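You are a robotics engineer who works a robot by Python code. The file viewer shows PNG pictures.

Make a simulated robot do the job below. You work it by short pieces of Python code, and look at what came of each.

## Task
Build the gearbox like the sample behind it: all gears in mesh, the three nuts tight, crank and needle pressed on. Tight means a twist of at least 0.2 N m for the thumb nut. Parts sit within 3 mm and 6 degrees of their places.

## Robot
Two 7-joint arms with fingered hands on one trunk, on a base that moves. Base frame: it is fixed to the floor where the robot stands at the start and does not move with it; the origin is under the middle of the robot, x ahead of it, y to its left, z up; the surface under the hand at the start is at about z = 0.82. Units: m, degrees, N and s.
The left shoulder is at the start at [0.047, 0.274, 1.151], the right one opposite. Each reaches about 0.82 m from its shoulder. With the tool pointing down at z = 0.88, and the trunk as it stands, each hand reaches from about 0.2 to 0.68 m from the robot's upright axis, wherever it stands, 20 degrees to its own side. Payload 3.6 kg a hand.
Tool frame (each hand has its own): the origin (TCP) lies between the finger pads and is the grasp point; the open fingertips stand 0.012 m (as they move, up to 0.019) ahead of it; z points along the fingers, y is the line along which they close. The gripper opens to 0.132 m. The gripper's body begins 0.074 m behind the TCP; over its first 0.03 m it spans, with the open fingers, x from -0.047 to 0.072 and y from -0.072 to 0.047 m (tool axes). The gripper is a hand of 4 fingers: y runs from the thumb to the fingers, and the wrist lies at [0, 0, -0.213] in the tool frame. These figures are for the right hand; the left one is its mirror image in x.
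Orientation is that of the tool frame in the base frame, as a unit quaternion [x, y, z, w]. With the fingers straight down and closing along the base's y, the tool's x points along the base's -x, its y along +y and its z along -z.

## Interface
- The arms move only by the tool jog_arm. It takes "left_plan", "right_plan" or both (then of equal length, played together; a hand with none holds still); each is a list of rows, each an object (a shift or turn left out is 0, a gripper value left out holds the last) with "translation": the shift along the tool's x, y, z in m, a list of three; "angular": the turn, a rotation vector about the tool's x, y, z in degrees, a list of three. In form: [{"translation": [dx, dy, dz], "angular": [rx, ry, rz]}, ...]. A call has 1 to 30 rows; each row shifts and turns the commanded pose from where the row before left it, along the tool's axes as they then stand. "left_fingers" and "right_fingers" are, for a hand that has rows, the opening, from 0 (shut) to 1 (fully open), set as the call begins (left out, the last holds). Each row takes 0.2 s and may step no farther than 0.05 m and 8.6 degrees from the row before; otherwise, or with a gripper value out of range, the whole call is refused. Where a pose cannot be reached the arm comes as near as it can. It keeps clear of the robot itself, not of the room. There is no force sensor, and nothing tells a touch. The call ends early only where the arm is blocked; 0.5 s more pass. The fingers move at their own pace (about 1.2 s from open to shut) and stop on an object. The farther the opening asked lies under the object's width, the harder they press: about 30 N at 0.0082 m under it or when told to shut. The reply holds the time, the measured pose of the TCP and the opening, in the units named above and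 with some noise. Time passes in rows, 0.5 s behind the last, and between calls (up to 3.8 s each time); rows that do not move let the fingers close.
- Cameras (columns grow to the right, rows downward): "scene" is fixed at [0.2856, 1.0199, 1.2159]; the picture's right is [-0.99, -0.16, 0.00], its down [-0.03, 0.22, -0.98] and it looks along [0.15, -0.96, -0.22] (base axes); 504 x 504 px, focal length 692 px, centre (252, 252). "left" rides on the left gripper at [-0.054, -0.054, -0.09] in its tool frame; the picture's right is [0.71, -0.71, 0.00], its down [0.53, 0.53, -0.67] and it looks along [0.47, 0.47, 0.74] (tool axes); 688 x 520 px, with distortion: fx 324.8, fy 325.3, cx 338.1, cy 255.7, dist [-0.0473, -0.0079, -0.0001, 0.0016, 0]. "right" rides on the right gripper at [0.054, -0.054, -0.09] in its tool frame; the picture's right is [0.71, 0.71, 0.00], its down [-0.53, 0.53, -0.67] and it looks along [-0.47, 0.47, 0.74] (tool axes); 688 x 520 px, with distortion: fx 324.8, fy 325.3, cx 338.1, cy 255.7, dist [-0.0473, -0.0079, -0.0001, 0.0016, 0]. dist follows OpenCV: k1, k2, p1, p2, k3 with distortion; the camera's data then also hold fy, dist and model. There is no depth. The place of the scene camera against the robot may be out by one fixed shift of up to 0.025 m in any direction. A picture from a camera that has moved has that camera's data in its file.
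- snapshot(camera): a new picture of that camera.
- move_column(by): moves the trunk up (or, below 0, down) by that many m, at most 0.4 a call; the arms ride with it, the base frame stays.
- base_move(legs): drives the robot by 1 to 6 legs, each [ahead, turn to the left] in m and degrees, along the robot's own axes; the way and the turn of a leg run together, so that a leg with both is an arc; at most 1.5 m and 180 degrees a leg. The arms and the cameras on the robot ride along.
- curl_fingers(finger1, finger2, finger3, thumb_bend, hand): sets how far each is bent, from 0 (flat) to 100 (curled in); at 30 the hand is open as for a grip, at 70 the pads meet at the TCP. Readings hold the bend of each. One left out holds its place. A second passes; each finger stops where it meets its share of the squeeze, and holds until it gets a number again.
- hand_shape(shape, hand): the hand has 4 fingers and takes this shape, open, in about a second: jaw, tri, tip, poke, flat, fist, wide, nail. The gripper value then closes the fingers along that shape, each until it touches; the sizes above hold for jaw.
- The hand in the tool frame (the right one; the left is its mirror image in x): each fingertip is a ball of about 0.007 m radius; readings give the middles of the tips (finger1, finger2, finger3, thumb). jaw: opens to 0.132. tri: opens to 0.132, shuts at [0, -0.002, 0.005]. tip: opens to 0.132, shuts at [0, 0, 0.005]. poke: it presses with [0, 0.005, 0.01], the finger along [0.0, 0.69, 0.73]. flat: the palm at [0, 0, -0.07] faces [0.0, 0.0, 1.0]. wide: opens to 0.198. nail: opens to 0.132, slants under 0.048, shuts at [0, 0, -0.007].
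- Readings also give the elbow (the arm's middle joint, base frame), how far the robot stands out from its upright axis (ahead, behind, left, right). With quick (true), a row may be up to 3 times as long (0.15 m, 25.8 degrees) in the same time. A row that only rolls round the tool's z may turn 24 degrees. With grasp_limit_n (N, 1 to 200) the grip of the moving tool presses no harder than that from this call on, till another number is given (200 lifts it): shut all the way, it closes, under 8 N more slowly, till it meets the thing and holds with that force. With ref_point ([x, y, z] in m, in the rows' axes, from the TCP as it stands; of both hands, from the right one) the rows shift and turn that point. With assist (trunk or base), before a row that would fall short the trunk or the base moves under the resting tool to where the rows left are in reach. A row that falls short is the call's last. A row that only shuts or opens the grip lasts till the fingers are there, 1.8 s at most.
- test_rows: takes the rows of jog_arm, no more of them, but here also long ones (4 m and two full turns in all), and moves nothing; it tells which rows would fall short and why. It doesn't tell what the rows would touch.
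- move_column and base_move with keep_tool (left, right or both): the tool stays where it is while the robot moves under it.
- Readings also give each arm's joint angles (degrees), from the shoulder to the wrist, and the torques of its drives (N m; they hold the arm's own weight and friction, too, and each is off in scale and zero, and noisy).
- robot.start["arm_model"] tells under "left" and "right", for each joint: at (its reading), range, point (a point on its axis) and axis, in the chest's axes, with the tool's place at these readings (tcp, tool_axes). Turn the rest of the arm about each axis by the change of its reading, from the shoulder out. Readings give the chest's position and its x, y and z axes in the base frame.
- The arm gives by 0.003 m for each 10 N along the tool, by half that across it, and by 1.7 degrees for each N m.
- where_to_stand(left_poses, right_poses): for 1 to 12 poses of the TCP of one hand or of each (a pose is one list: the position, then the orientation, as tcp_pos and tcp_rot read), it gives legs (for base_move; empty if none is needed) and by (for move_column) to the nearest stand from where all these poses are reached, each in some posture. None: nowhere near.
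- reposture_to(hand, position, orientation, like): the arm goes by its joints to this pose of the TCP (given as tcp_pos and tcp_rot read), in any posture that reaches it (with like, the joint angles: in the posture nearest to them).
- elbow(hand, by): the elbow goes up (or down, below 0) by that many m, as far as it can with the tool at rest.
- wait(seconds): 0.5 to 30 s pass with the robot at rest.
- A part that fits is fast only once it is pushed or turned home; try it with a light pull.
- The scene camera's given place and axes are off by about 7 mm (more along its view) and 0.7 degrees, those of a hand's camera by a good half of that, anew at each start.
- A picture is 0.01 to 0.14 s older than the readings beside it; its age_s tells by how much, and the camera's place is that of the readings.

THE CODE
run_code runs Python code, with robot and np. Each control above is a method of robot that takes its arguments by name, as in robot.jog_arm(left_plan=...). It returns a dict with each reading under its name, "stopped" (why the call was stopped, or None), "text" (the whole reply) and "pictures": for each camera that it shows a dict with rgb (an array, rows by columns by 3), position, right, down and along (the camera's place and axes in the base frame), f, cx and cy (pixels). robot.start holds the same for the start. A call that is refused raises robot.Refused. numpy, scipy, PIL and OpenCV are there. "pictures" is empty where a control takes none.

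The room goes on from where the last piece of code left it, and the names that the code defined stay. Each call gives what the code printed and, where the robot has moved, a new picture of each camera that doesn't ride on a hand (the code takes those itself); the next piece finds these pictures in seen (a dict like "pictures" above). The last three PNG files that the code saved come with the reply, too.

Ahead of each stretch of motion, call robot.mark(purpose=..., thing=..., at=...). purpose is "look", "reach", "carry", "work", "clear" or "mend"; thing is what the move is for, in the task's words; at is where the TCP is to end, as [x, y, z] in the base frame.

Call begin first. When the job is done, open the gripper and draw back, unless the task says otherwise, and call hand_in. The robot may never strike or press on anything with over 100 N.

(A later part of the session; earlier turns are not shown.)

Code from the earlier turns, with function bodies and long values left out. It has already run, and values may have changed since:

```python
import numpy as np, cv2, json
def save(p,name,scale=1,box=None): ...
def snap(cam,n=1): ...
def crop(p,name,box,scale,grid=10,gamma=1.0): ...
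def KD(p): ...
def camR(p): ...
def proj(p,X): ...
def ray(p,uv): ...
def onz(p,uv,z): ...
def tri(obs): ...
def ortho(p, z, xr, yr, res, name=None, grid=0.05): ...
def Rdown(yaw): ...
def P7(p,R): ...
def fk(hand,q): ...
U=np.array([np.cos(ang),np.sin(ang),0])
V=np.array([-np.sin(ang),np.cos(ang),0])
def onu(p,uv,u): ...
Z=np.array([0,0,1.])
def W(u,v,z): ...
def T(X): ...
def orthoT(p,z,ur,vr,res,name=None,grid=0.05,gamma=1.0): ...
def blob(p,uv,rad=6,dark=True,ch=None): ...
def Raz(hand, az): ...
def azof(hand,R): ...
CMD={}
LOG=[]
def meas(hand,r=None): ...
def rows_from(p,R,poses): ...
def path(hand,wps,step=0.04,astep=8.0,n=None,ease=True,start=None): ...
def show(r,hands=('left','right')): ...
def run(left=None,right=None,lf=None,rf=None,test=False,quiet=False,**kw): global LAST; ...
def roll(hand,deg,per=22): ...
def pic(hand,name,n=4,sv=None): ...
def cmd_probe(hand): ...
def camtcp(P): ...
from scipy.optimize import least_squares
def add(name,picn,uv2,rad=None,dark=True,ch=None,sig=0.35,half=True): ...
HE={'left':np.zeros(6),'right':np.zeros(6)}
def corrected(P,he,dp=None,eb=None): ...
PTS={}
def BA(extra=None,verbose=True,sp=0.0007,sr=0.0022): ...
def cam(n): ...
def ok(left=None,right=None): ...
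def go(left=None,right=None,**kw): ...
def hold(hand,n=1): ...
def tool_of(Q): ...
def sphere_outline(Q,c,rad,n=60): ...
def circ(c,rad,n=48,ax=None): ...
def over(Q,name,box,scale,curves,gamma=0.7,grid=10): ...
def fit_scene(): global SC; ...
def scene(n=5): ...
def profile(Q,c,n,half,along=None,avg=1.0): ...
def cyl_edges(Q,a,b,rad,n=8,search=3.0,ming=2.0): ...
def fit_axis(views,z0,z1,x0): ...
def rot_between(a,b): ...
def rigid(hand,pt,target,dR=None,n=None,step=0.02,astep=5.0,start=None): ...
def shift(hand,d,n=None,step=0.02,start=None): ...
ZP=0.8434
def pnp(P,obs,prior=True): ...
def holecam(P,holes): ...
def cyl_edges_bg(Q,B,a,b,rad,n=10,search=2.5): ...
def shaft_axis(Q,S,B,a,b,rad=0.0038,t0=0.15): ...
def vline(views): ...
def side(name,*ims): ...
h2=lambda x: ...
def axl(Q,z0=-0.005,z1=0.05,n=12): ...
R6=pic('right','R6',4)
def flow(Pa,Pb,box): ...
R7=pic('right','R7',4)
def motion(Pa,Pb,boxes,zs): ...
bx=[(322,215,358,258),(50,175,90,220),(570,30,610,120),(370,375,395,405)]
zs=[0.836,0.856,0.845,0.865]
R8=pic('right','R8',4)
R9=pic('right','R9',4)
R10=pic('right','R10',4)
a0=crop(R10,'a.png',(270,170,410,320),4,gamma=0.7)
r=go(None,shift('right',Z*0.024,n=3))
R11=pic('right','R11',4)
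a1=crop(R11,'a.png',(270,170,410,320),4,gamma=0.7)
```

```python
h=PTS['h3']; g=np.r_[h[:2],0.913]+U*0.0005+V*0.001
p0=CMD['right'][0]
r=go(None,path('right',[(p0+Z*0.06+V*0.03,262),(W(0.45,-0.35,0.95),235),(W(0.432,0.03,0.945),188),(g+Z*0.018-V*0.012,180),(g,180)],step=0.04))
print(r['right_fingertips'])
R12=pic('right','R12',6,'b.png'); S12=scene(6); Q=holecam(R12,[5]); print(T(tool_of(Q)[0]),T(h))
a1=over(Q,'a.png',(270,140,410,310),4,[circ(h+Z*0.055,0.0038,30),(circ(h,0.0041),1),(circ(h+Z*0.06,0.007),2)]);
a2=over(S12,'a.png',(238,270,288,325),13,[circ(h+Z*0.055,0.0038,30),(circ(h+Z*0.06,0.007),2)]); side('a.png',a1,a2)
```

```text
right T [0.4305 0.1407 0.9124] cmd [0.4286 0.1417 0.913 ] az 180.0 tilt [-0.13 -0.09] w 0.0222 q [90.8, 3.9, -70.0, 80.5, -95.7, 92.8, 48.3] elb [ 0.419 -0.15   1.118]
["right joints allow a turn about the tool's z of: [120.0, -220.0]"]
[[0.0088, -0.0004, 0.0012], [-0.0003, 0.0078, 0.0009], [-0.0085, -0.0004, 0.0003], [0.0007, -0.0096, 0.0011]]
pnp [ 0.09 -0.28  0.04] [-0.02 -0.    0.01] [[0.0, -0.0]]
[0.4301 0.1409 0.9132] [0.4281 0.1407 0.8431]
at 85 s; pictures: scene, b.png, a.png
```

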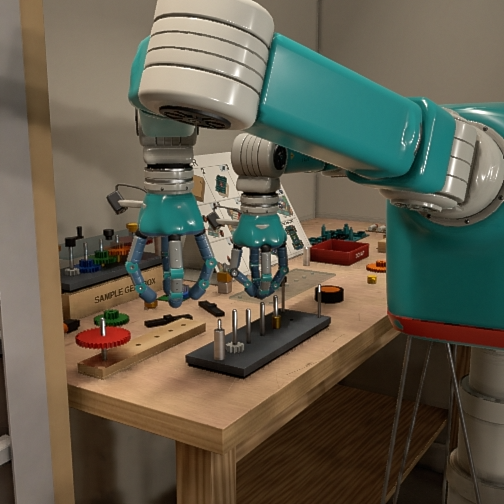

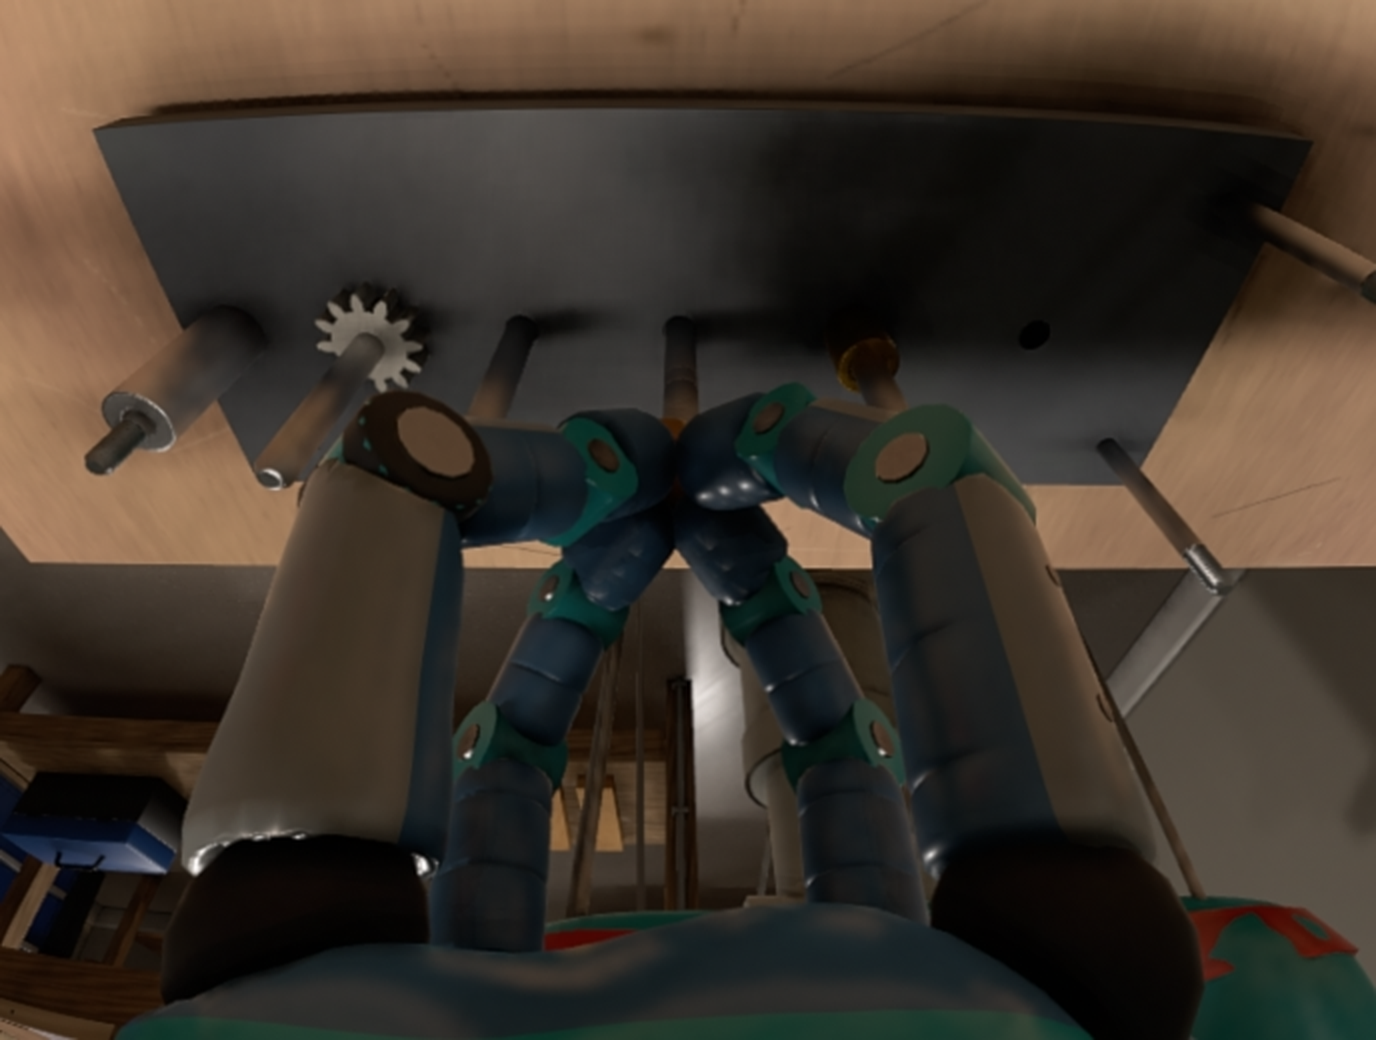

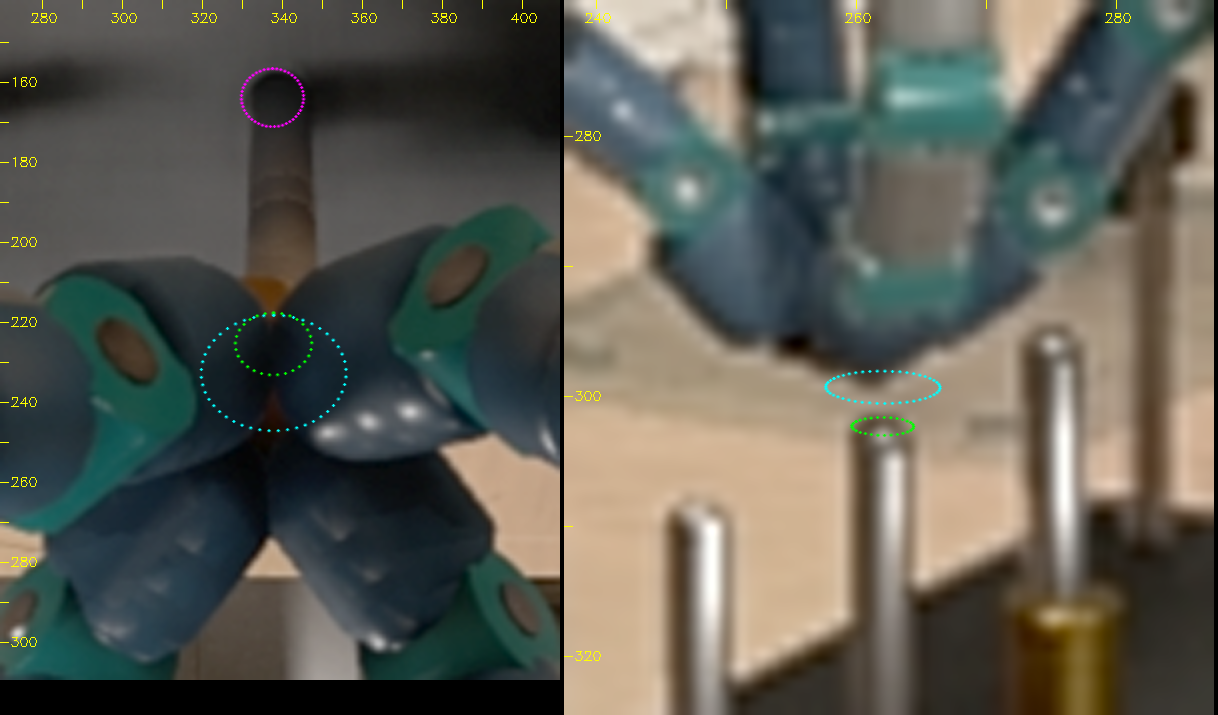

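```python
a1=crop(S12,'a.png',(245,283,280,312),22,grid=5,gamma=0.45); a2=crop(R12,'a.png',(310,195,365,275),8,gamma=0.45); side('a.png',a1,a2)
np.set_printoptions(linewidth=250)
for y in range(292,301): print(y,[tuple(int(c) for c in S12['rgb'][y,x]) for x in range(253,267)])
```

```text
292 [(33, 47, 56), (30, 42, 50), (24, 34, 42), (21, 30, 37), (27, 37, 42), (32, 43, 46), (48, 64, 63), (41, 67, 63), (36, 72, 67), (32, 74, 69), (32, 75, 70), (32, 74, 69), (33, 74, 69), (35, 74, 69)]
293 [(32, 46, 56), (28, 40, 49), (17, 27, 35), (18, 26, 32), (24, 32, 36), (27, 38, 41), (46, 62, 62), (46, 68, 66), (37, 68, 64), (36, 70, 66), (38, 71, 68), (40, 71, 68), (40, 71, 68), (43, 72, 70)]
294 [(33, 46, 55), (25, 36, 44), (15, 24, 30), (18, 25, 29), (21, 27, 31), (21, 29, 33), (34, 46, 48), (50, 65, 66), (38, 57, 57), (40, 60, 60), (43, 61, 62), (43, 61, 62), (31, 48, 50), (34, 52, 54)]
295 [(37, 44, 48), (26, 31, 36), (18, 21, 25), (12, 14, 17), (22, 24, 26), (19, 24, 27), (23, 30, 34), (30, 39, 43), (33, 44, 49), (37, 48, 52), (34, 44, 49), (35, 43, 48), (31, 39, 43), (31, 39, 41)]
296 [(75, 71, 65), (31, 27, 22), (5, 1, 0), (7, 3, 0), (27, 25, 23), (23, 24, 25), (19, 23, 26), (23, 29, 33), (26, 33, 39), (27, 35, 41), (28, 35, 40), (29, 33, 36), (35, 35, 34), (60, 56, 52)]
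297 [(132, 118, 101), (80, 67, 51), (58, 45, 31), (46, 34, 23), (29, 20, 12), (22, 18, 13), (21, 20, 19), (23, 25, 26), (23, 27, 30), (24, 28, 31), (28, 30, 30), (46, 43, 40), (92, 83, 73), (149, 136, 121)]
298 [(143, 124, 100), (145, 126, 103), (147, 129, 107), (126, 109, 89), (79, 64, 48), (53, 42, 29), (50, 42, 33), (34, 28, 22), (29, 25, 21), (37, 32, 28), (62, 55, 47), (102, 91, 78), (143, 127, 109), (149, 130, 108)]
299 [(140, 120, 93), (141, 121, 94), (142, 122, 95), (142, 122, 97), (143, 124, 102), (131, 115, 95), (129, 114, 96), (85, 72, 56), (62, 49, 36), (79, 66, 53), (130, 115, 99), (137, 120, 101), (136, 116, 94), (137, 115, 92)]
300 [(142, 122, 93), (141, 120, 92), (141, 120, 92), (141, 120, 93), (140, 120, 94), (138, 118, 94), (138, 119, 97), (135, 117, 96), (128, 111, 93), (128, 111, 92), (131, 112, 92), (127, 108, 86), (131, 110, 88), (138, 116, 93)]
at 85 s; pictures: a.png
```

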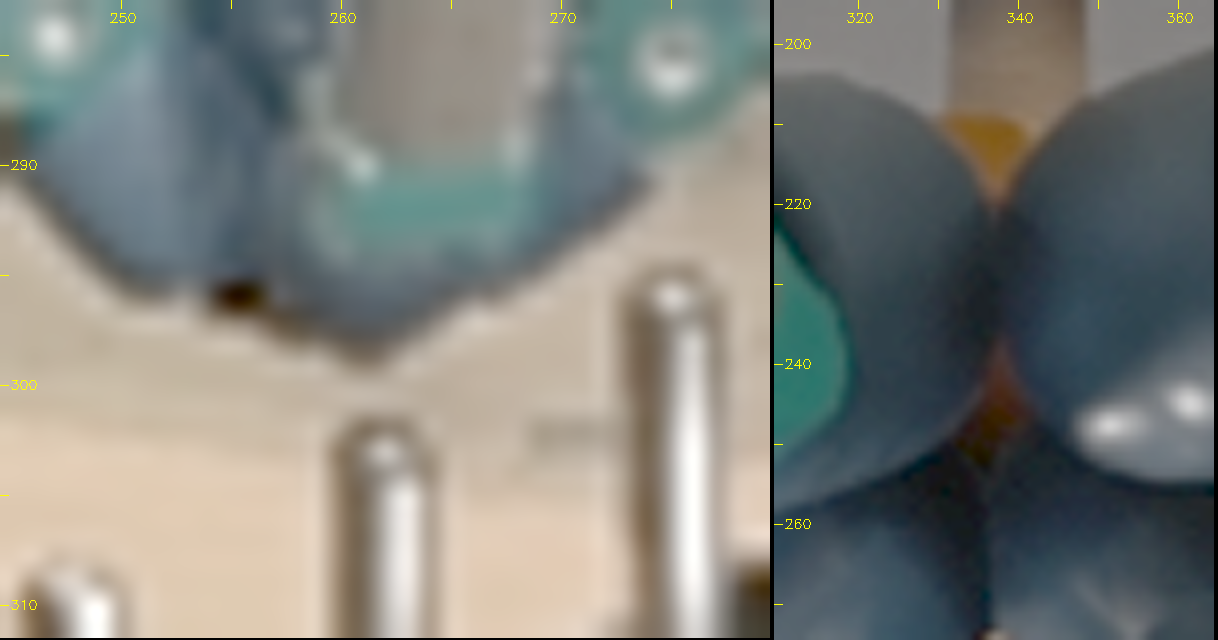

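```python
def ray_plane(S,uv,Q,x,y0=150,y1=300):
    d=ray(Q,[[x,y0],[x,y1]]); n=np.cross(d[0],d[1]); e=ray(S,uv)[0]; t=((Q['position']-S['position'])@n)/(e@n); return S['position']+t*e
c=ray_plane(S12,(258.2,297.0),Q,334.5); top3=ray_plane(S12,(262,302.2),Q,340.3); print(T(c),T(top3),T(h))
ax=Z*np.cos(0.22)-U*np.sin(0.21)-V*0.04; ax/=np.linalg.norm(ax)
tgt=top3+Z*0.0035+U*0.0008
r=go(None,rigid('right',c,tgt,rot_between(ax,Z),astep=4)); print(r['right_fingertips'])
R13=pic('right','R13',6); S13=scene(8); Q=holecam(R13,[5])
a1=over(S13,'a.png',(245,283,280,312),22,[(circ(top3+Z*0.0035,0.007,24),2)],grid=5,gamma=0.45); a2=over(Q,'a.png',(310,165,365,275),6,[(circ(top3+Z*0.0035,0.007),2),circ(top3,0.0038,20)],gamma=0.45); side('a.png',a1,a2)
```

```text
[0.4345 0.142  0.9062] [0.4287 0.1397 0.8979] [0.4281 0.1407 0.8431]
right T [0.4285 0.1389 0.9075] cmd [0.4252 0.1397 0.9093] az 182.0 tilt [-12.22  -2.46] w 0.0222 q [89.3, 0.9, -67.8, 69.0, -87.4, 96.8, 40.1] elb [ 0.413 -0.137  1.107]
["right joints allow a turn about the tool's z of: [130.0, -210.0]"]
[[0.0088, -0.0004, 0.0012], [-0.0003, 0.0078, 0.0009], [-0.0085, -0.0004, 0.0003], [0.0003, -0.01, -0.0004]]
pnp [-0.4   1.49  0.04] [ 0.04  0.02 -0.05] [[-0.01, 0.01]]
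at 87 s; pictures: scene, a.png
```

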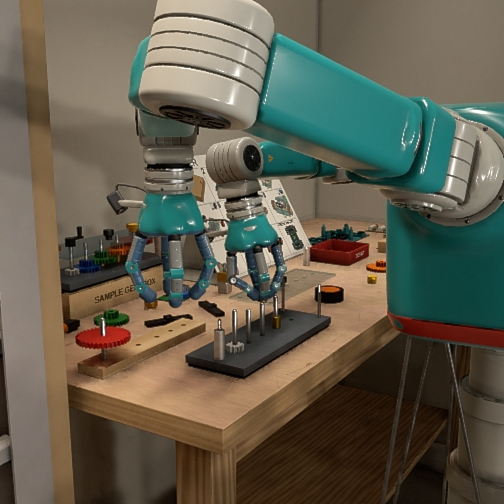

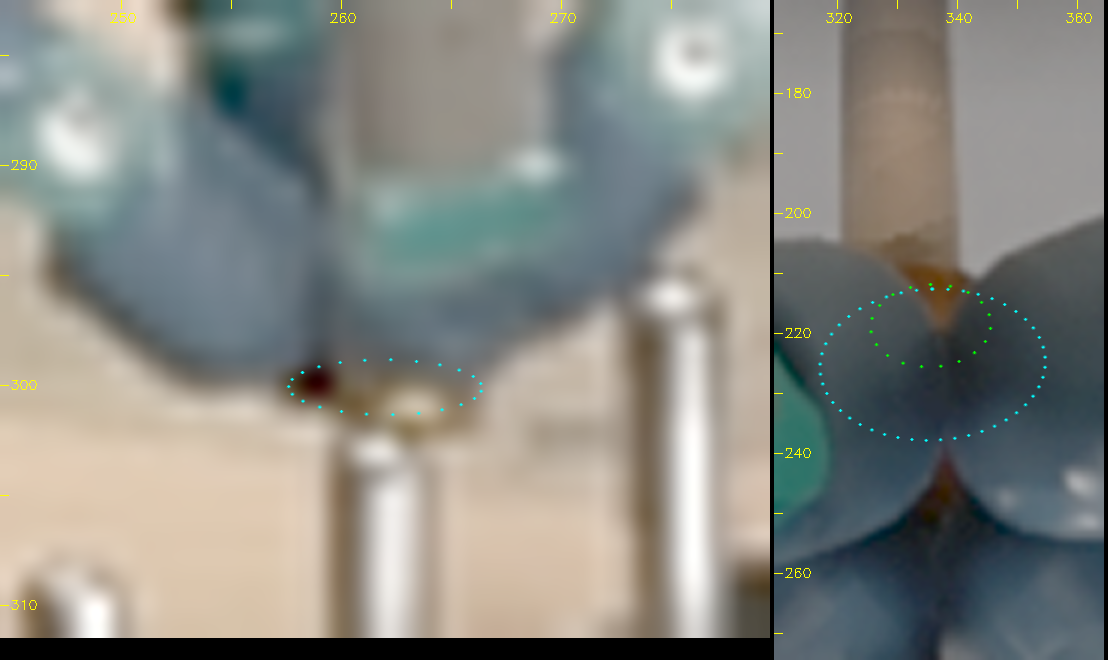

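```python
r=go(None,shift('right',-Z*0.007,n=3)); print(r['right_fingertips'],r['right_joint torques'],LOG[-2][1]['right_joint torques'])
R14=pic('right','R14',4); S14=scene(8)
a1=over(S14,'a.png',(242,283,283,345),12,[circ(top3,0.0038,20)],grid=5,gamma=0.5); a2=crop(R14,'a.png',(300,150,375,290),5,gamma=0.5); side('a.png',a1,a2)
```

```text
right T [0.4276 0.1389 0.9025] cmd [0.4252 0.1397 0.9023] az 182.0 tilt [-12.11  -2.48] w 0.0222 q [88.9, 0.8, -68.2, 68.8, -87.7, 96.4, 39.8] elb [ 0.413 -0.137  1.101]
["right joints allow a turn about the tool's z of: [130.0, -210.0]"]
[[0.0088, -0.0004, 0.0012], [-0.0003, 0.0078, 0.0009], [-0.0085, -0.0004, 0.0003], [0.0003, -0.01, -0.0004]] [10.22, 2.97, 3.47, 0.48, -0.14, -0.23, -0.03] [12.34, 2.28, 4.83, 0.89, 0.16, 0.01, -0.02]
at 88 s; pictures: scene, a.png
```

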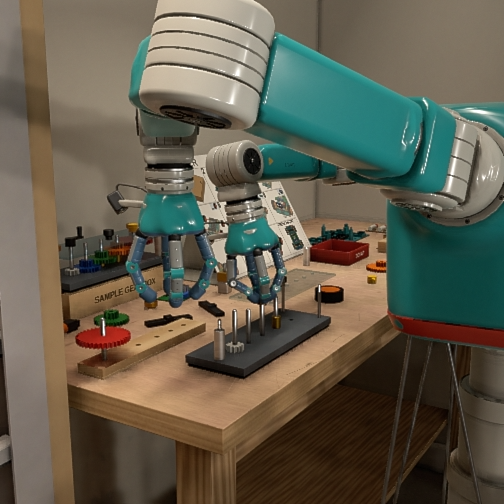

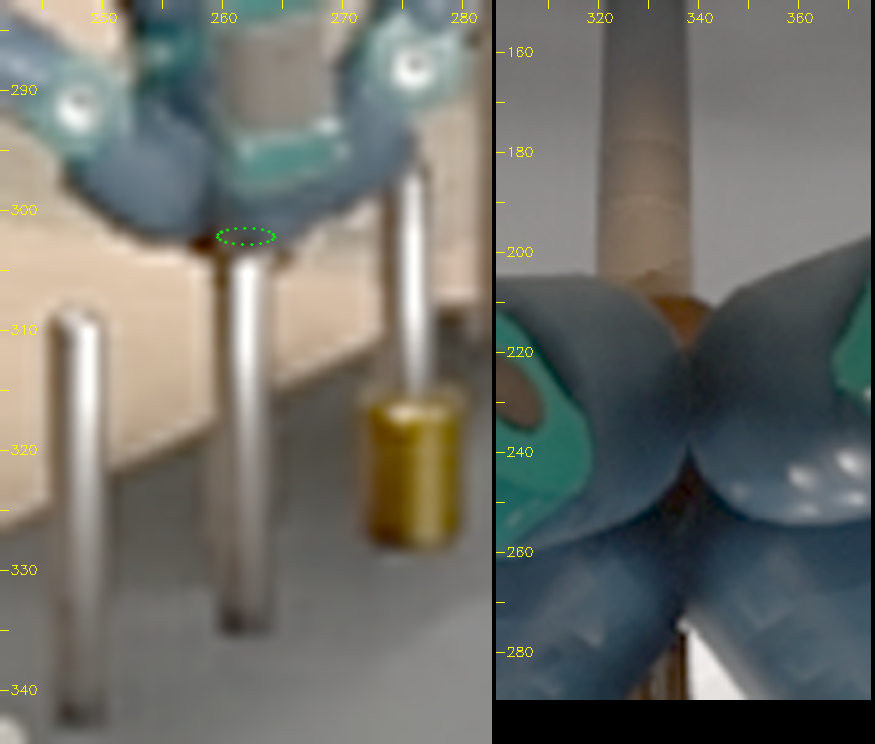

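```python
r=run(None,shift('right',Z*0.001,n=2),rf=0.021/0.132); print(r['right_fingertips'])
R15=pic('right','R15',4); S15=scene(8)
a1=over(S15,'a.png',(242,283,283,345),12,[circ(top3,0.0038,20)],grid=5,gamma=0.5); a2=crop(R15,'a.png',(290,140,385,290),5,gamma=0.5); side('a.png',a1,a2)
```

```text
right T [0.4273 0.1392 0.9029] cmd [0.4252 0.1397 0.9033] az 182.0 tilt [-12.11  -2.48] w 0.0208 q [88.9, 0.8, -68.2, 68.8, -87.7, 96.4, 39.9] elb [ 0.413 -0.137  1.101]
["right joints allow a turn about the tool's z of: [130.0, -210.0]"]
[[0.009, -0.0012, 0.0023], [-0.0003, 0.0078, 0.0009], [-0.0106, 0.0002, 0.002], [0.0004, -0.012, 0.0025]]
at 89 s; pictures: scene, a.png
```

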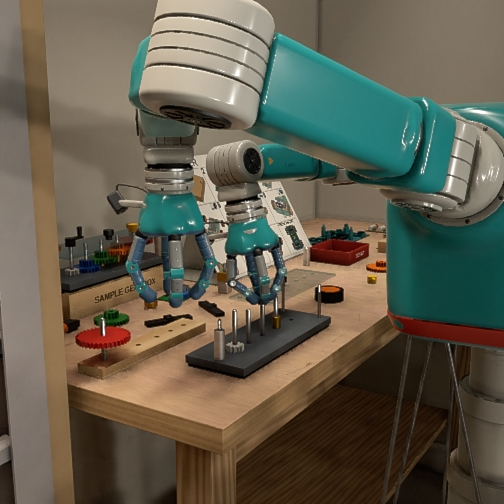

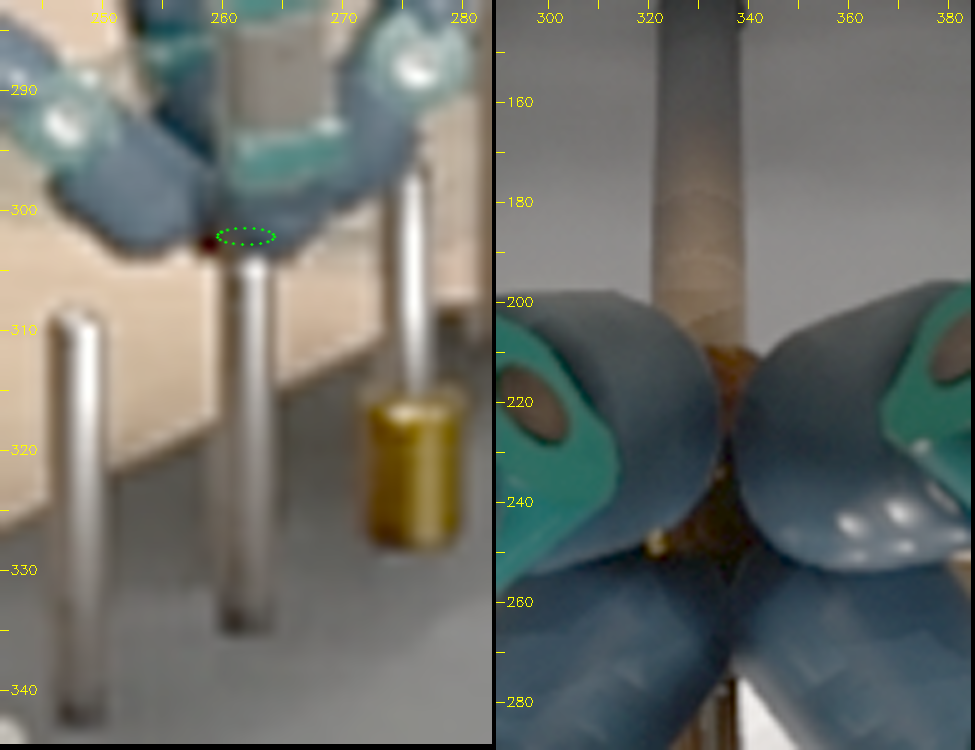

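```python
r=run(None,hold('right',2),rf=0.03/0.132); print(r['right_fingertips'])
R15=pic('right','R15',4); S15=scene(8)
a1=over(S15,'a.png',(242,283,283,345),12,[circ(top3,0.0038,20)],grid=5,gamma=0.5); a2=crop(R15,'a.png',(290,110,385,290),4,gamma=0.5); side('a.png',a1,a2)
```

```text
right T [0.4268 0.1404 0.9011] cmd [0.4252 0.1397 0.9033] az 182.0 tilt [-12.22  -2.46] w 0.0289 q [88.8, 0.8, -68.3, 69.0, -87.7, 96.3, 40.0] elb [ 0.413 -0.137  1.101]
["right joints allow a turn about the tool's z of: [130.0, -210.0]"]
[[0.0206, 0.0002, 0.0045], [-0.0008, 0.0201, 0.0049], [-0.0197, 0.0004, 0.0052], [0.0, -0.0211, 0.005]]
at 90 s; pictures: scene, a.png
```

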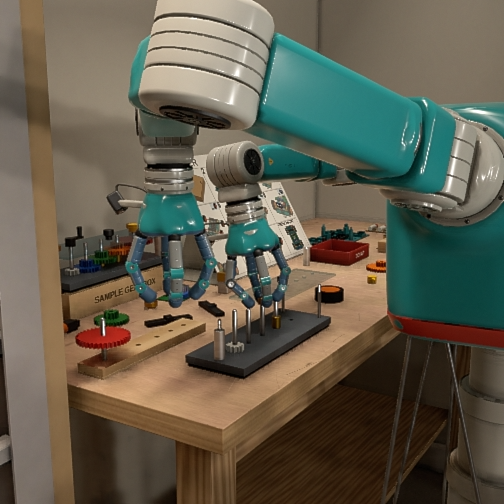

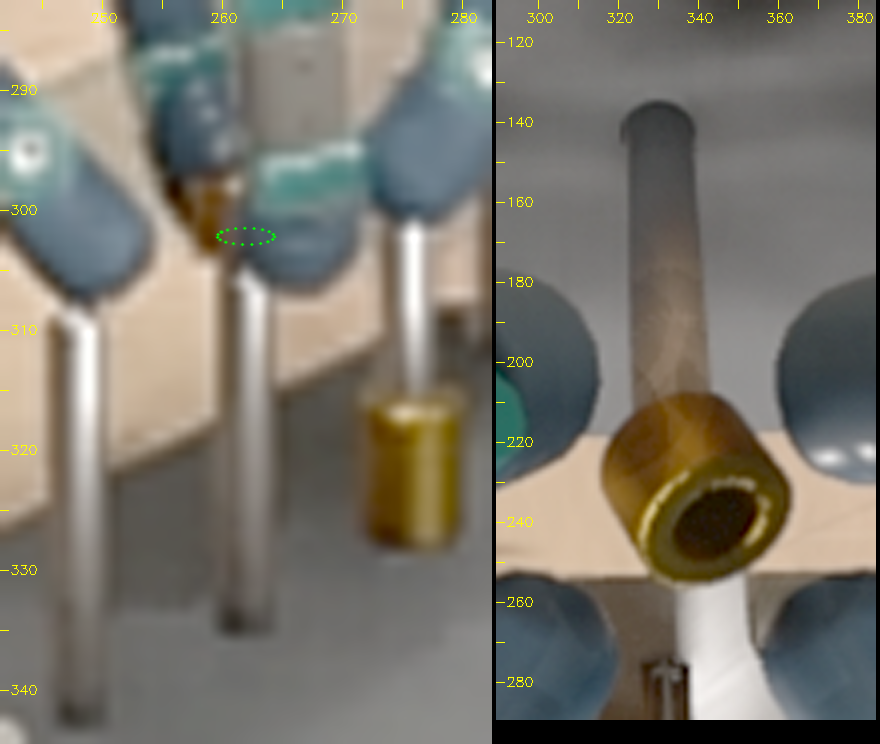

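```python
robot.mark(purpose='mend',thing='short spacer',at=W(0.427,0.141,0.904).tolist())
r=go(None,path('right',[(W(0.4256,0.1408,0.9045),180,[0,0,0])],astep=4.5))
R16=pic('right','R16',4); S16=scene(8); Q=corrected(R16,HE['right'])
a1=over(S16,'a.png',(242,283,283,345),12,[circ(top3,0.0038,20)],grid=5,gamma=0.5); a2=over(Q,'a.png',(290,140,385,290),5,[axl(Q,0,0.06,13)],gamma=0.5); side('a.png',a1,a2)
```

```text
right T [0.4275 0.1399 0.9027] cmd [0.4256 0.1408 0.9045] az 179.9 tilt [-0.25 -0.07] w 0.0299 q [90.1, 4.0, -71.2, 81.2, -96.0, 91.6, 49.0] elb [ 0.415 -0.152  1.114]
["right joints allow a turn about the tool's z of: [120.0, -220.0]"]
at 92 s; pictures: scene, a.png
```

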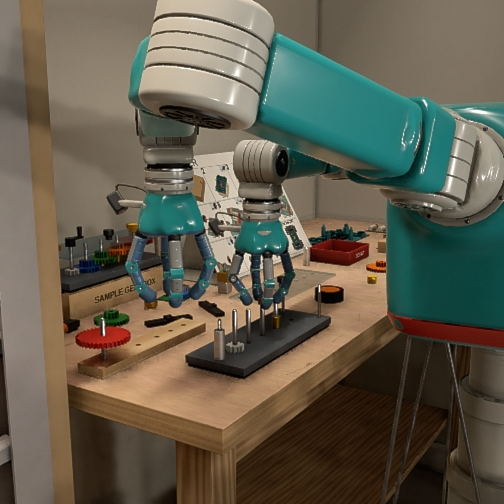

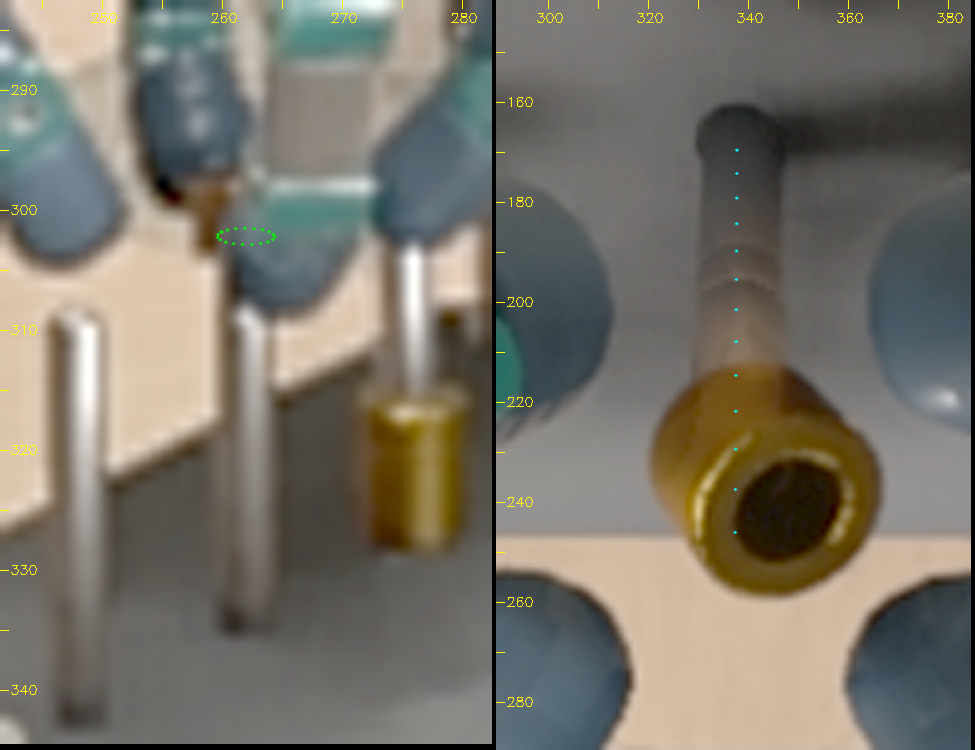

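```python
r=go(None,shift('right',-Z*0.003,n=1),quiet=True)
r=run(None,hold('right',3),rf=0.016/0.132); print(r['right_fingertips'])
R17=pic('right','R17',4); S17=scene(8); Q=corrected(R17,HE['right'])
a1=over(S17,'a.png',(242,283,283,345),12,[circ(top3,0.0038,20)],grid=5,gamma=0.5); a2=crop(R17,'a.png',(290,140,385,290),5,gamma=0.5); side('a.png',a1,a2)
```

```text
right T [0.4266 0.1406 0.9005] cmd [0.4256 0.1408 0.9015] az 179.8 tilt [-0.22  0.04] w 0.016 q [89.8, 4.0, -71.4, 81.2, -96.2, 91.4, 49.0] elb [ 0.419 -0.154  1.11 ]
["right joints allow a turn about the tool's z of: [120.0, -220.0]"]
[[0.0144, -0.0007, 0.0051], [0.0002, 0.0134, 0.0051], [-0.0133, -0.0004, 0.0053], [0.0003, -0.0158, 0.0051]]
at 93 s; pictures: scene, a.png
```

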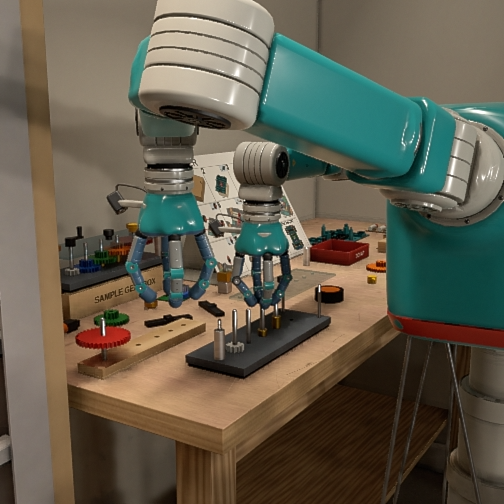

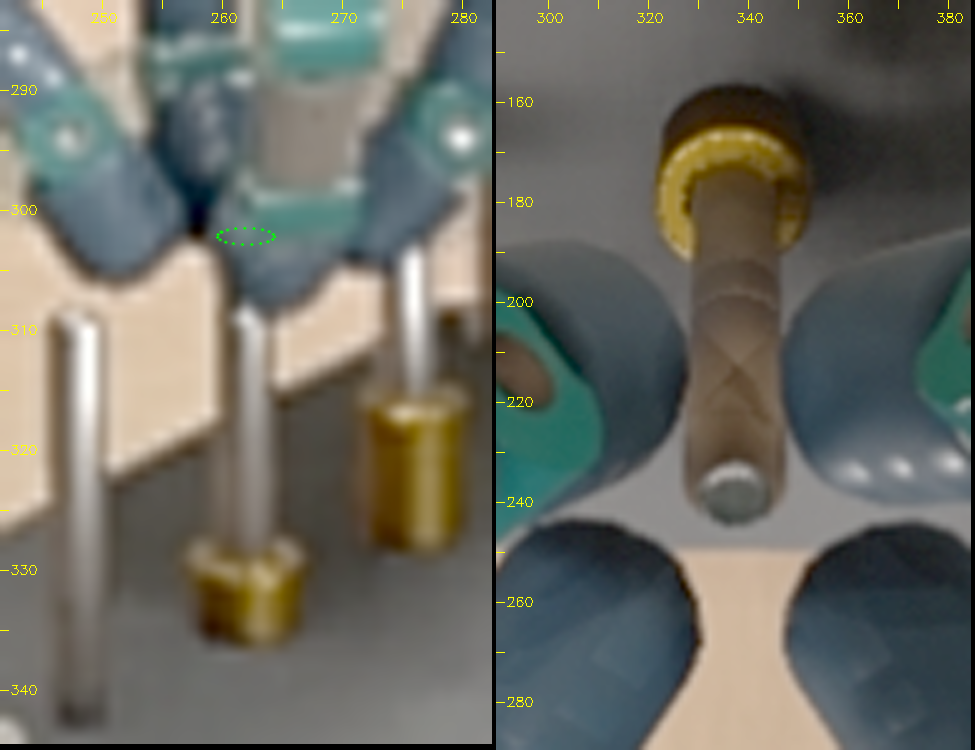

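```python
robot.mark(purpose='clear',thing='short spacer',at=(CMD['right'][0]+Z*0.03).tolist())
s1=shift('right',Z*0.022,n=2)
g=np.r_[PTS['pilC'][:2],0.895]
pa=path('right',[(W(0.44,0.09,0.95),186),(W(0.56,-0.22,0.96),235),(g+Z*0.03+V*0.015,267),(g,270)],step=0.045,start=s1[-1])
r=go(None,s1,rf=0.27,quiet=True)
robot.mark(purpose='reach',thing='pillar',at=np.r_[g[:2],0.858].tolist())
r=go(None,pa)
R18=pic('right','R18',4,'b.png'); Q=corrected(R18,HE['right']); p,Rr=tool_of(Q); print(T(p))
a1=over(Q,'a.png',(270,130,410,300),5,[axl(Q,0.0,0.07,15),circ(PTS['pilC'],0.008),circ(PTS['pilC']-Z*0.043,0.008)]);
```

```text
right T [ 0.6248 -0.3965  0.8935] cmd [ 0.6248 -0.3975  0.895 ] az 269.8 tilt [0. 0.] w 0.0359 q [68.4, 63.4, -61.8, 70.1, -92.7, 88.3, -114.6] elb [ 0.345 -0.468  1.119]
["right joints allow a turn about the tool's z of: [290.0, -50.0]"]
[ 0.6241 -0.3969  0.8946]
at 98 s; pictures: scene, b.png, a.png
```

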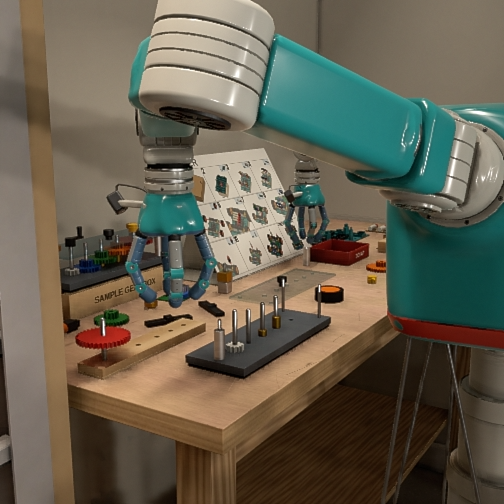

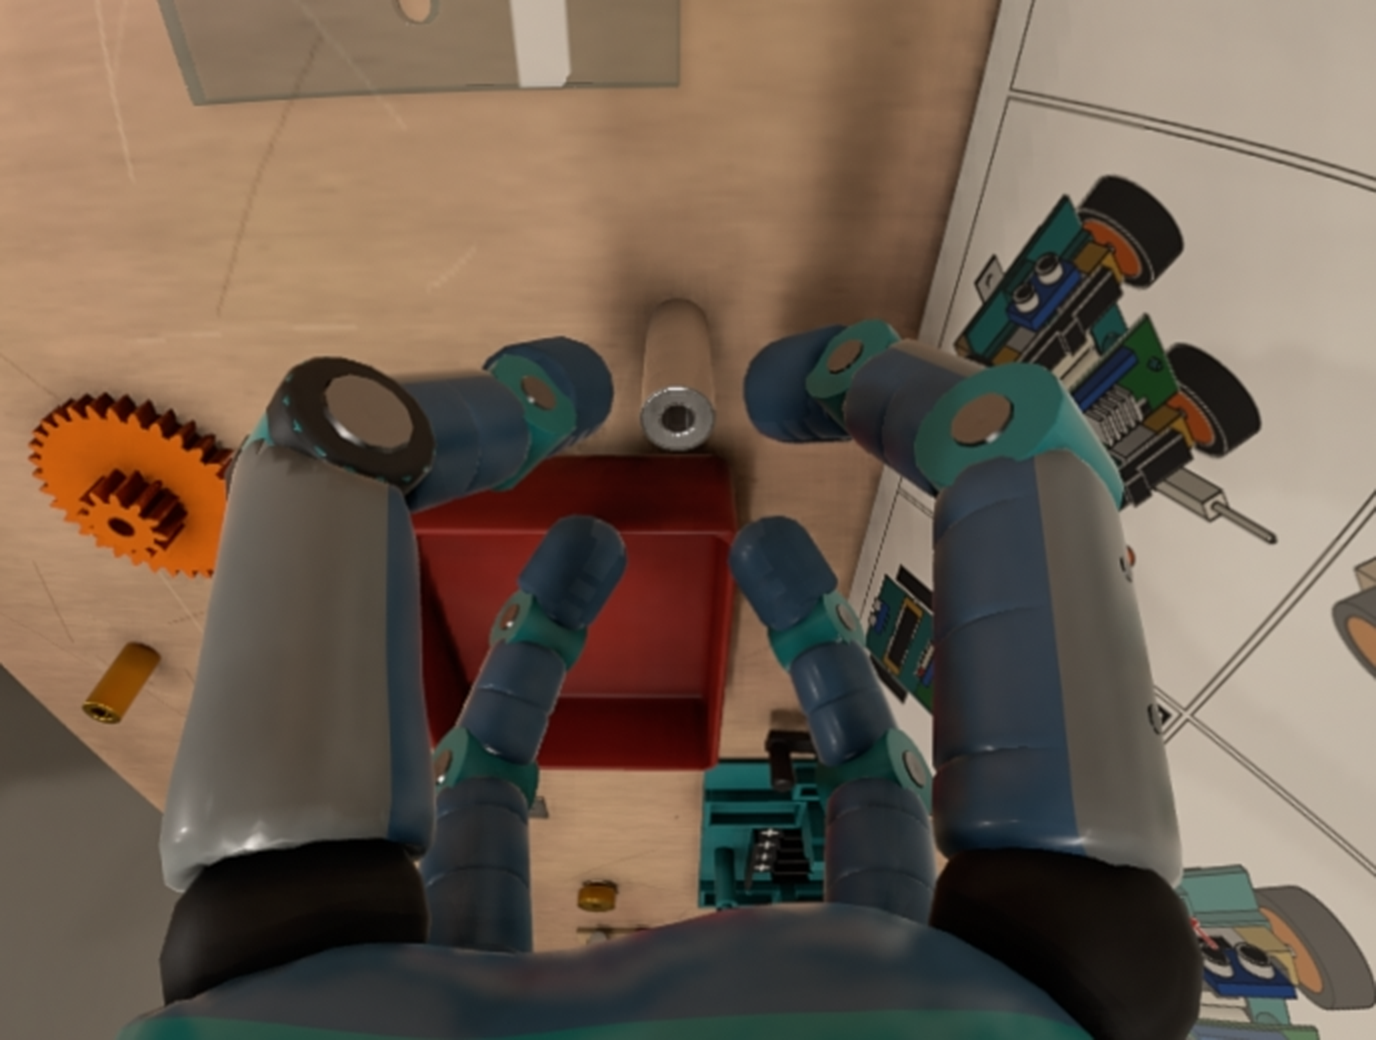

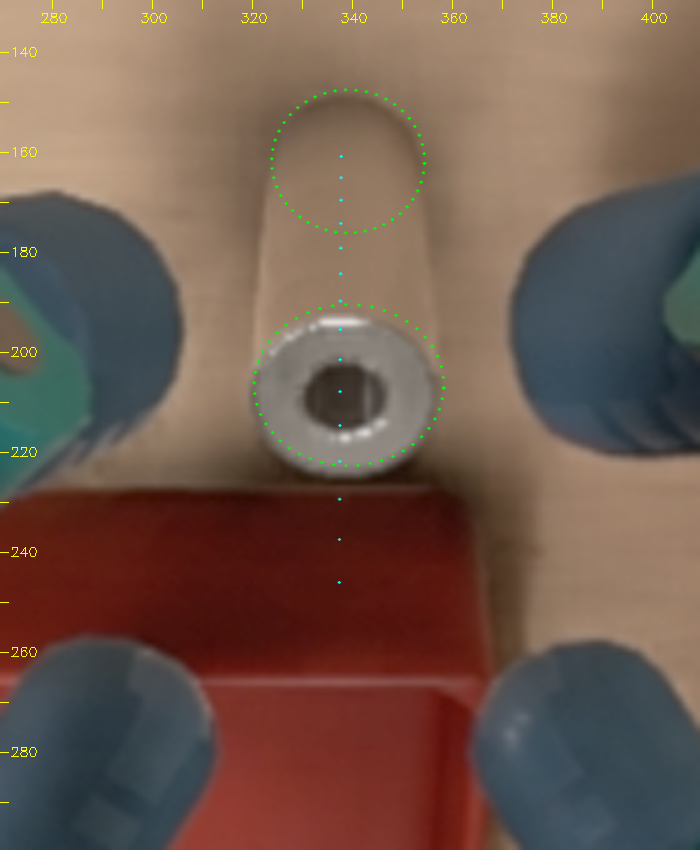

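```python
r=go(None,shift('right',-Z*0.0345-V*0.0005,step=0.015),quiet=True)
R19=pic('right','R19',3); a0=crop(R19,'a.png',(280,150,400,310),3,gamma=0.7)
r=run(None,hold('right',1),rf=0.0115/0.132); print(r['right_fingertips'],r['right_grip_width'])
R20=pic('right','R20',3); a1=crop(R20,'a.png',(280,150,400,310),3,gamma=0.7)
st=PTS['stF']; print(T(st),T(PTS['stN']))
g=np.r_[st[:2],0.899+0.004+0.0385+0.001]-U*0.001+V*0.0005
robot.mark(purpose='carry',thing='pillar',at=np.r_[st[:2],0.878].tolist())
p0=CMD['right'][0]; up=shift('right',Z*0.025,n=2)
r=go(None,up+path('right',[(p0+Z*0.075+V*0.025-U*0.012,262),(W(0.52,-0.14,0.96),212),(g+Z*0.013-V*0.015+U*0.005,182),(g,180)],step=0.04,start=up[-1]))
print(r['right_fingertips'])
R21=pic('right','R21',6); S21=scene(6); Q=holecam(R21,[5]); print(T(tool_of(Q)[0]),T(st))
a2=over(Q,'a.png',(280,110,400,300),4,[circ(st,0.003,30),(circ(np.r_[st[:2],ZP],0.003),1),(circ(st+Z*0.004,0.008),2)]);
a3=over(S21,'a.png',(260,240,305,295),13,[circ(st,0.003,30),(circ(st+Z*0.004,0.008),2)]); side('a.png',np.vstack([a0,a1]),a2,a3)
```

```text
right T [ 0.6238 -0.3988  0.8585] cmd [ 0.6248 -0.398   0.8605] az 269.8 tilt [0. 0.] w 0.0165 q [65.6, 61.8, -62.6, 68.6, -94.0, 84.7, -115.3] elb [ 0.344 -0.466  1.102]
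["right joints allow a turn about the tool's z of: [290.0, -50.0]"]
[[0.0118, 0.0003, 0.0027], [0.0004, 0.0108, 0.0028], [-0.0113, -0.0004, 0.0037], [0.0004, -0.0111, 0.0043]] 0.0165
[0.463  0.0083 0.9023] [0.3911 0.009  0.9024]
right T [0.4607 0.0091 0.9397] cmd [0.462  0.0088 0.9425] az 180.1 tilt [-0.13 -0.09] w 0.0164 q [85.3, 27.1, -66.1, 101.4, -92.4, 96.4, 45.5] elb [ 0.433 -0.276  1.126]
["right joints allow a turn about the tool's z of: [130.0, -210.0]"]
[[0.0118, 0.0003, 0.0027], [0.0004, 0.0108, 0.0028], [-0.0113, -0.0004, 0.0037], [0.0004, -0.0111, 0.0043]]
pnp [ 2.15  0.32 -0.24] [ 0.02 -0.08 -0.04] [[-0.01, -0.01]]
[0.4624 0.0104 0.942 ] [0.463  0.0083 0.9023]
at 104 s; pictures: scene, a.png
```

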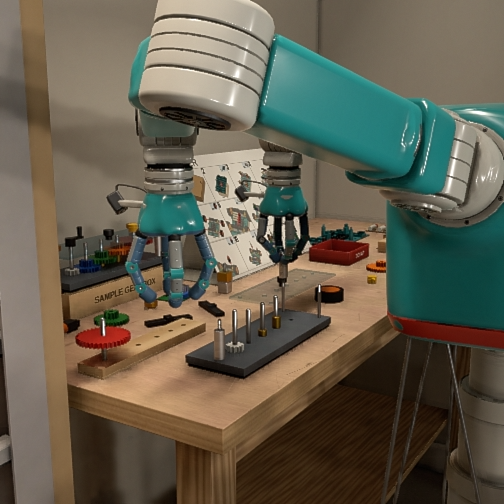

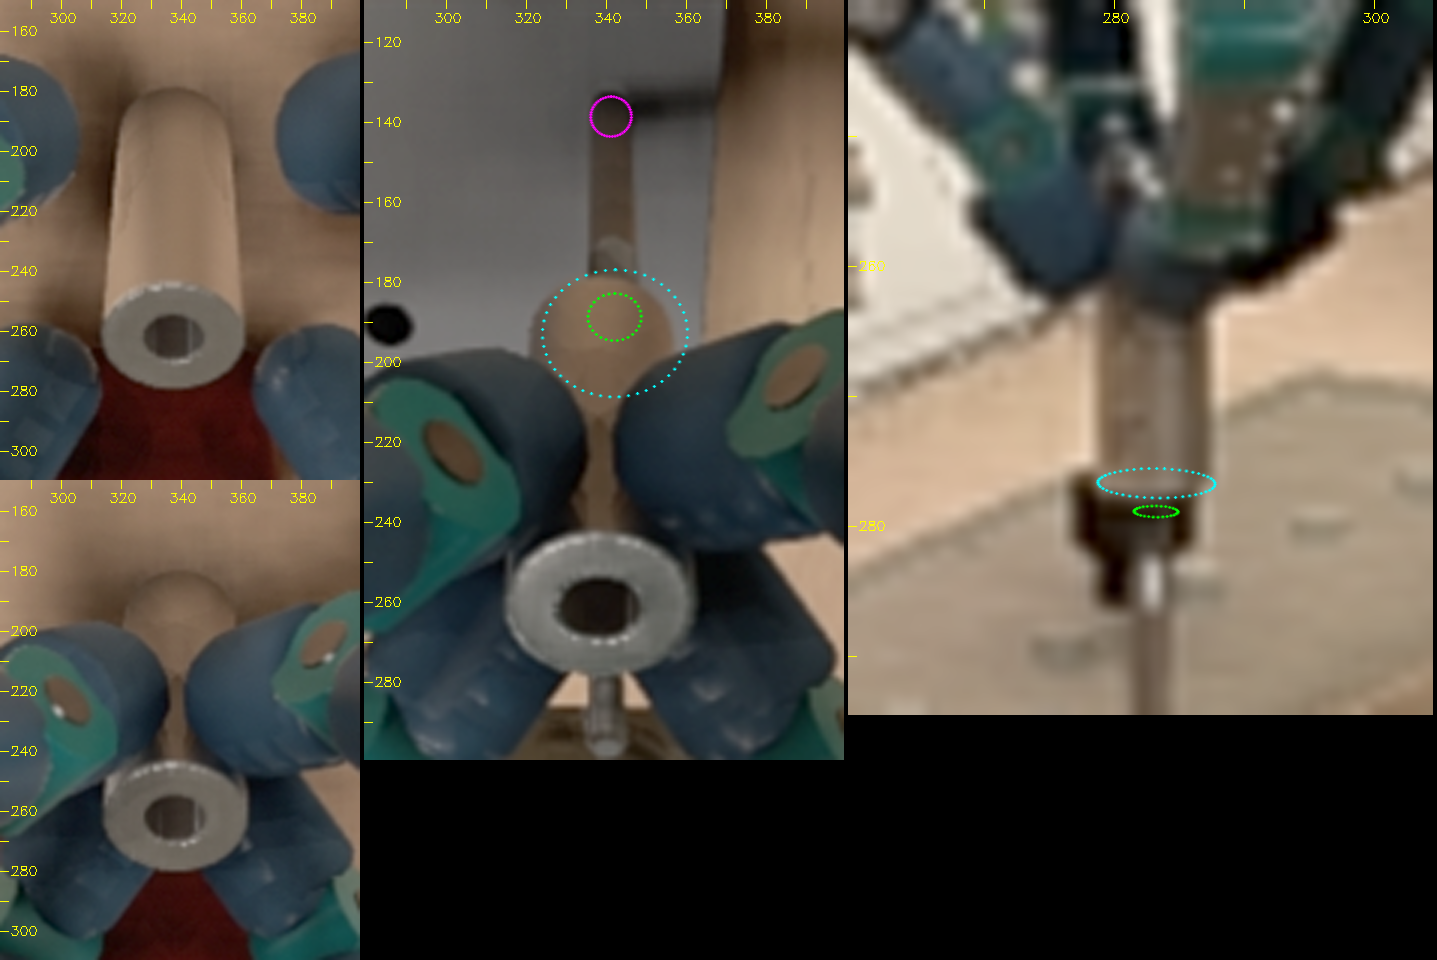

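```python
s1=shift('right',U*0.0004-V*0.0012-Z*0.002,n=2); s2=shift('right',-Z*0.007,n=2,start=s1[-1])
r=go(None,s1+s2); print(r['right_fingertips'],r['right_joint torques'],LOG[-2][1]['right_joint torques'])
R22=pic('right','R22',4); S22=scene(4); Q=holecam(R22,[5]); print(T(tool_of(Q)[0]))
a2=over(Q,'a.png',(280,120,400,300),3,[circ(st,0.003,30)]);
a3=over(S22,'a.png',(260,250,305,295),12,[circ(st,0.003,30)]); side('a.png',a2,a3)
```

```text
right T [0.4628 0.0069 0.9328] cmd [0.4624 0.0076 0.9335] az 180.1 tilt [0. 0.] w 0.0164 q [84.6, 27.4, -66.5, 101.5, -93.1, 95.9, 44.9] elb [ 0.432 -0.279  1.122]
["right joints allow a turn about the tool's z of: [130.0, -210.0]"]
[[0.0118, 0.0003, 0.0027], [0.0004, 0.0108, 0.0028], [-0.0113, -0.0004, 0.0037], [0.0004, -0.0111, 0.0043]] [12.92, 3.06, 5.94, 0.36, 0.04, 0.01, 0.0] [12.57, 3.77, 6.36, 0.32, 0.01, -0.1, -0.03]
pnp [ 3.45  1.67 -0.08] [ 0.06 -0.07 -0.06] [[-0.02, -0.01]]
[0.4652 0.0097 0.9338]
at 106 s; pictures: scene, a.png
```

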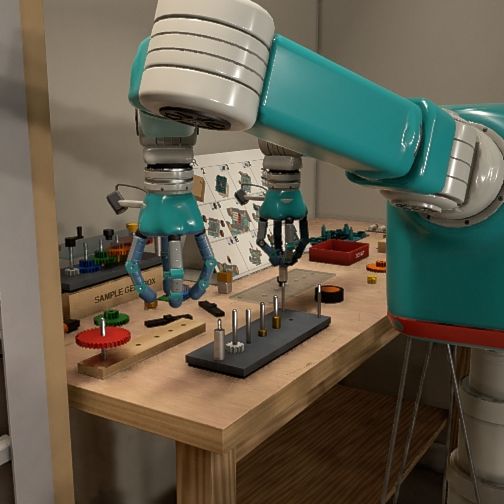

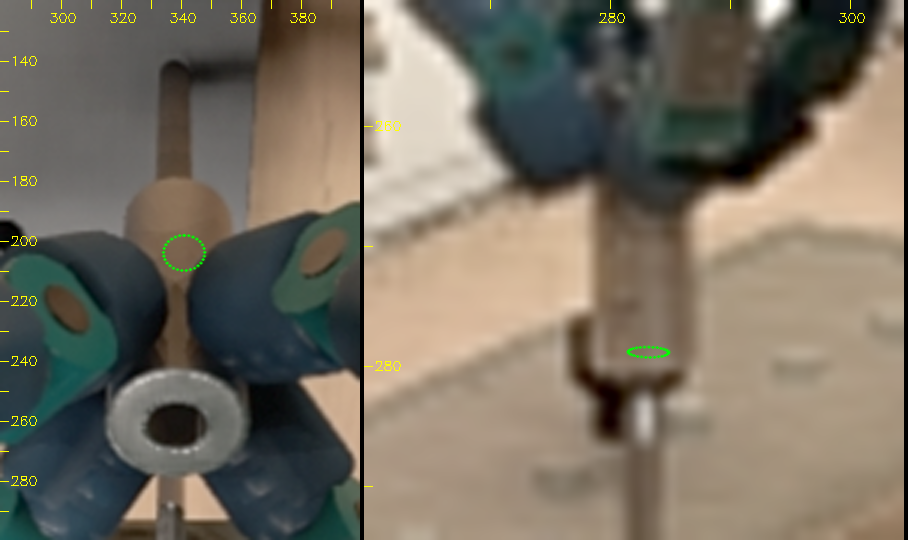

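```python
r=go(None,shift('right',-Z*0.007,n=2)); print(r['right_joint torques'])
lag=meas('right')[0][2]-CMD['right'][0][2]; print(lag)
assert lag<0.002
r=go(None,shift('right',-Z*(CMD['right'][0][2]-0.8775),step=0.012)); print(r['right_fingertips'],r['right_joint torques'])
S23=scene(4); a1=over(S23,'a.png',(255,265,330,335),9,[circ(np.r_[st[:2],ZP],0.008,30)])
```

```text
right T [0.4634 0.0074 0.9248] cmd [0.4624 0.0076 0.9265] az 180.0 tilt [-0.09  0.13] w 0.0164 q [83.9, 27.1, -67.2, 101.4, -94.0, 95.2, 44.8] elb [ 0.431 -0.276  1.117]
["right joints allow a turn about the tool's z of: [130.0, -210.0]"]
[12.66, 2.58, 5.87, 0.43, 0.04, 0.02, 0.02]
-0.0017000000000000348
right T [0.4622 0.0077 0.8779] cmd [0.4624 0.0076 0.8775] az 180.1 tilt [0. 0.] w 0.0164 q [79.9, 25.9, -71.2, 100.6, -99.0, 91.4, 44.1] elb [ 0.429 -0.28   1.091]
["right joints allow a turn about the tool's z of: [130.0, -210.0]"]
[[0.0118, 0.0003, 0.0027], [0.0004, 0.0108, 0.0028], [-0.0113, -0.0004, 0.0037], [0.0004, -0.0111, 0.0043]] [12.96, 3.22, 6.19, 0.39, -0.52, -0.22, -0.01]
at 108 s; pictures: scene, a.png
```

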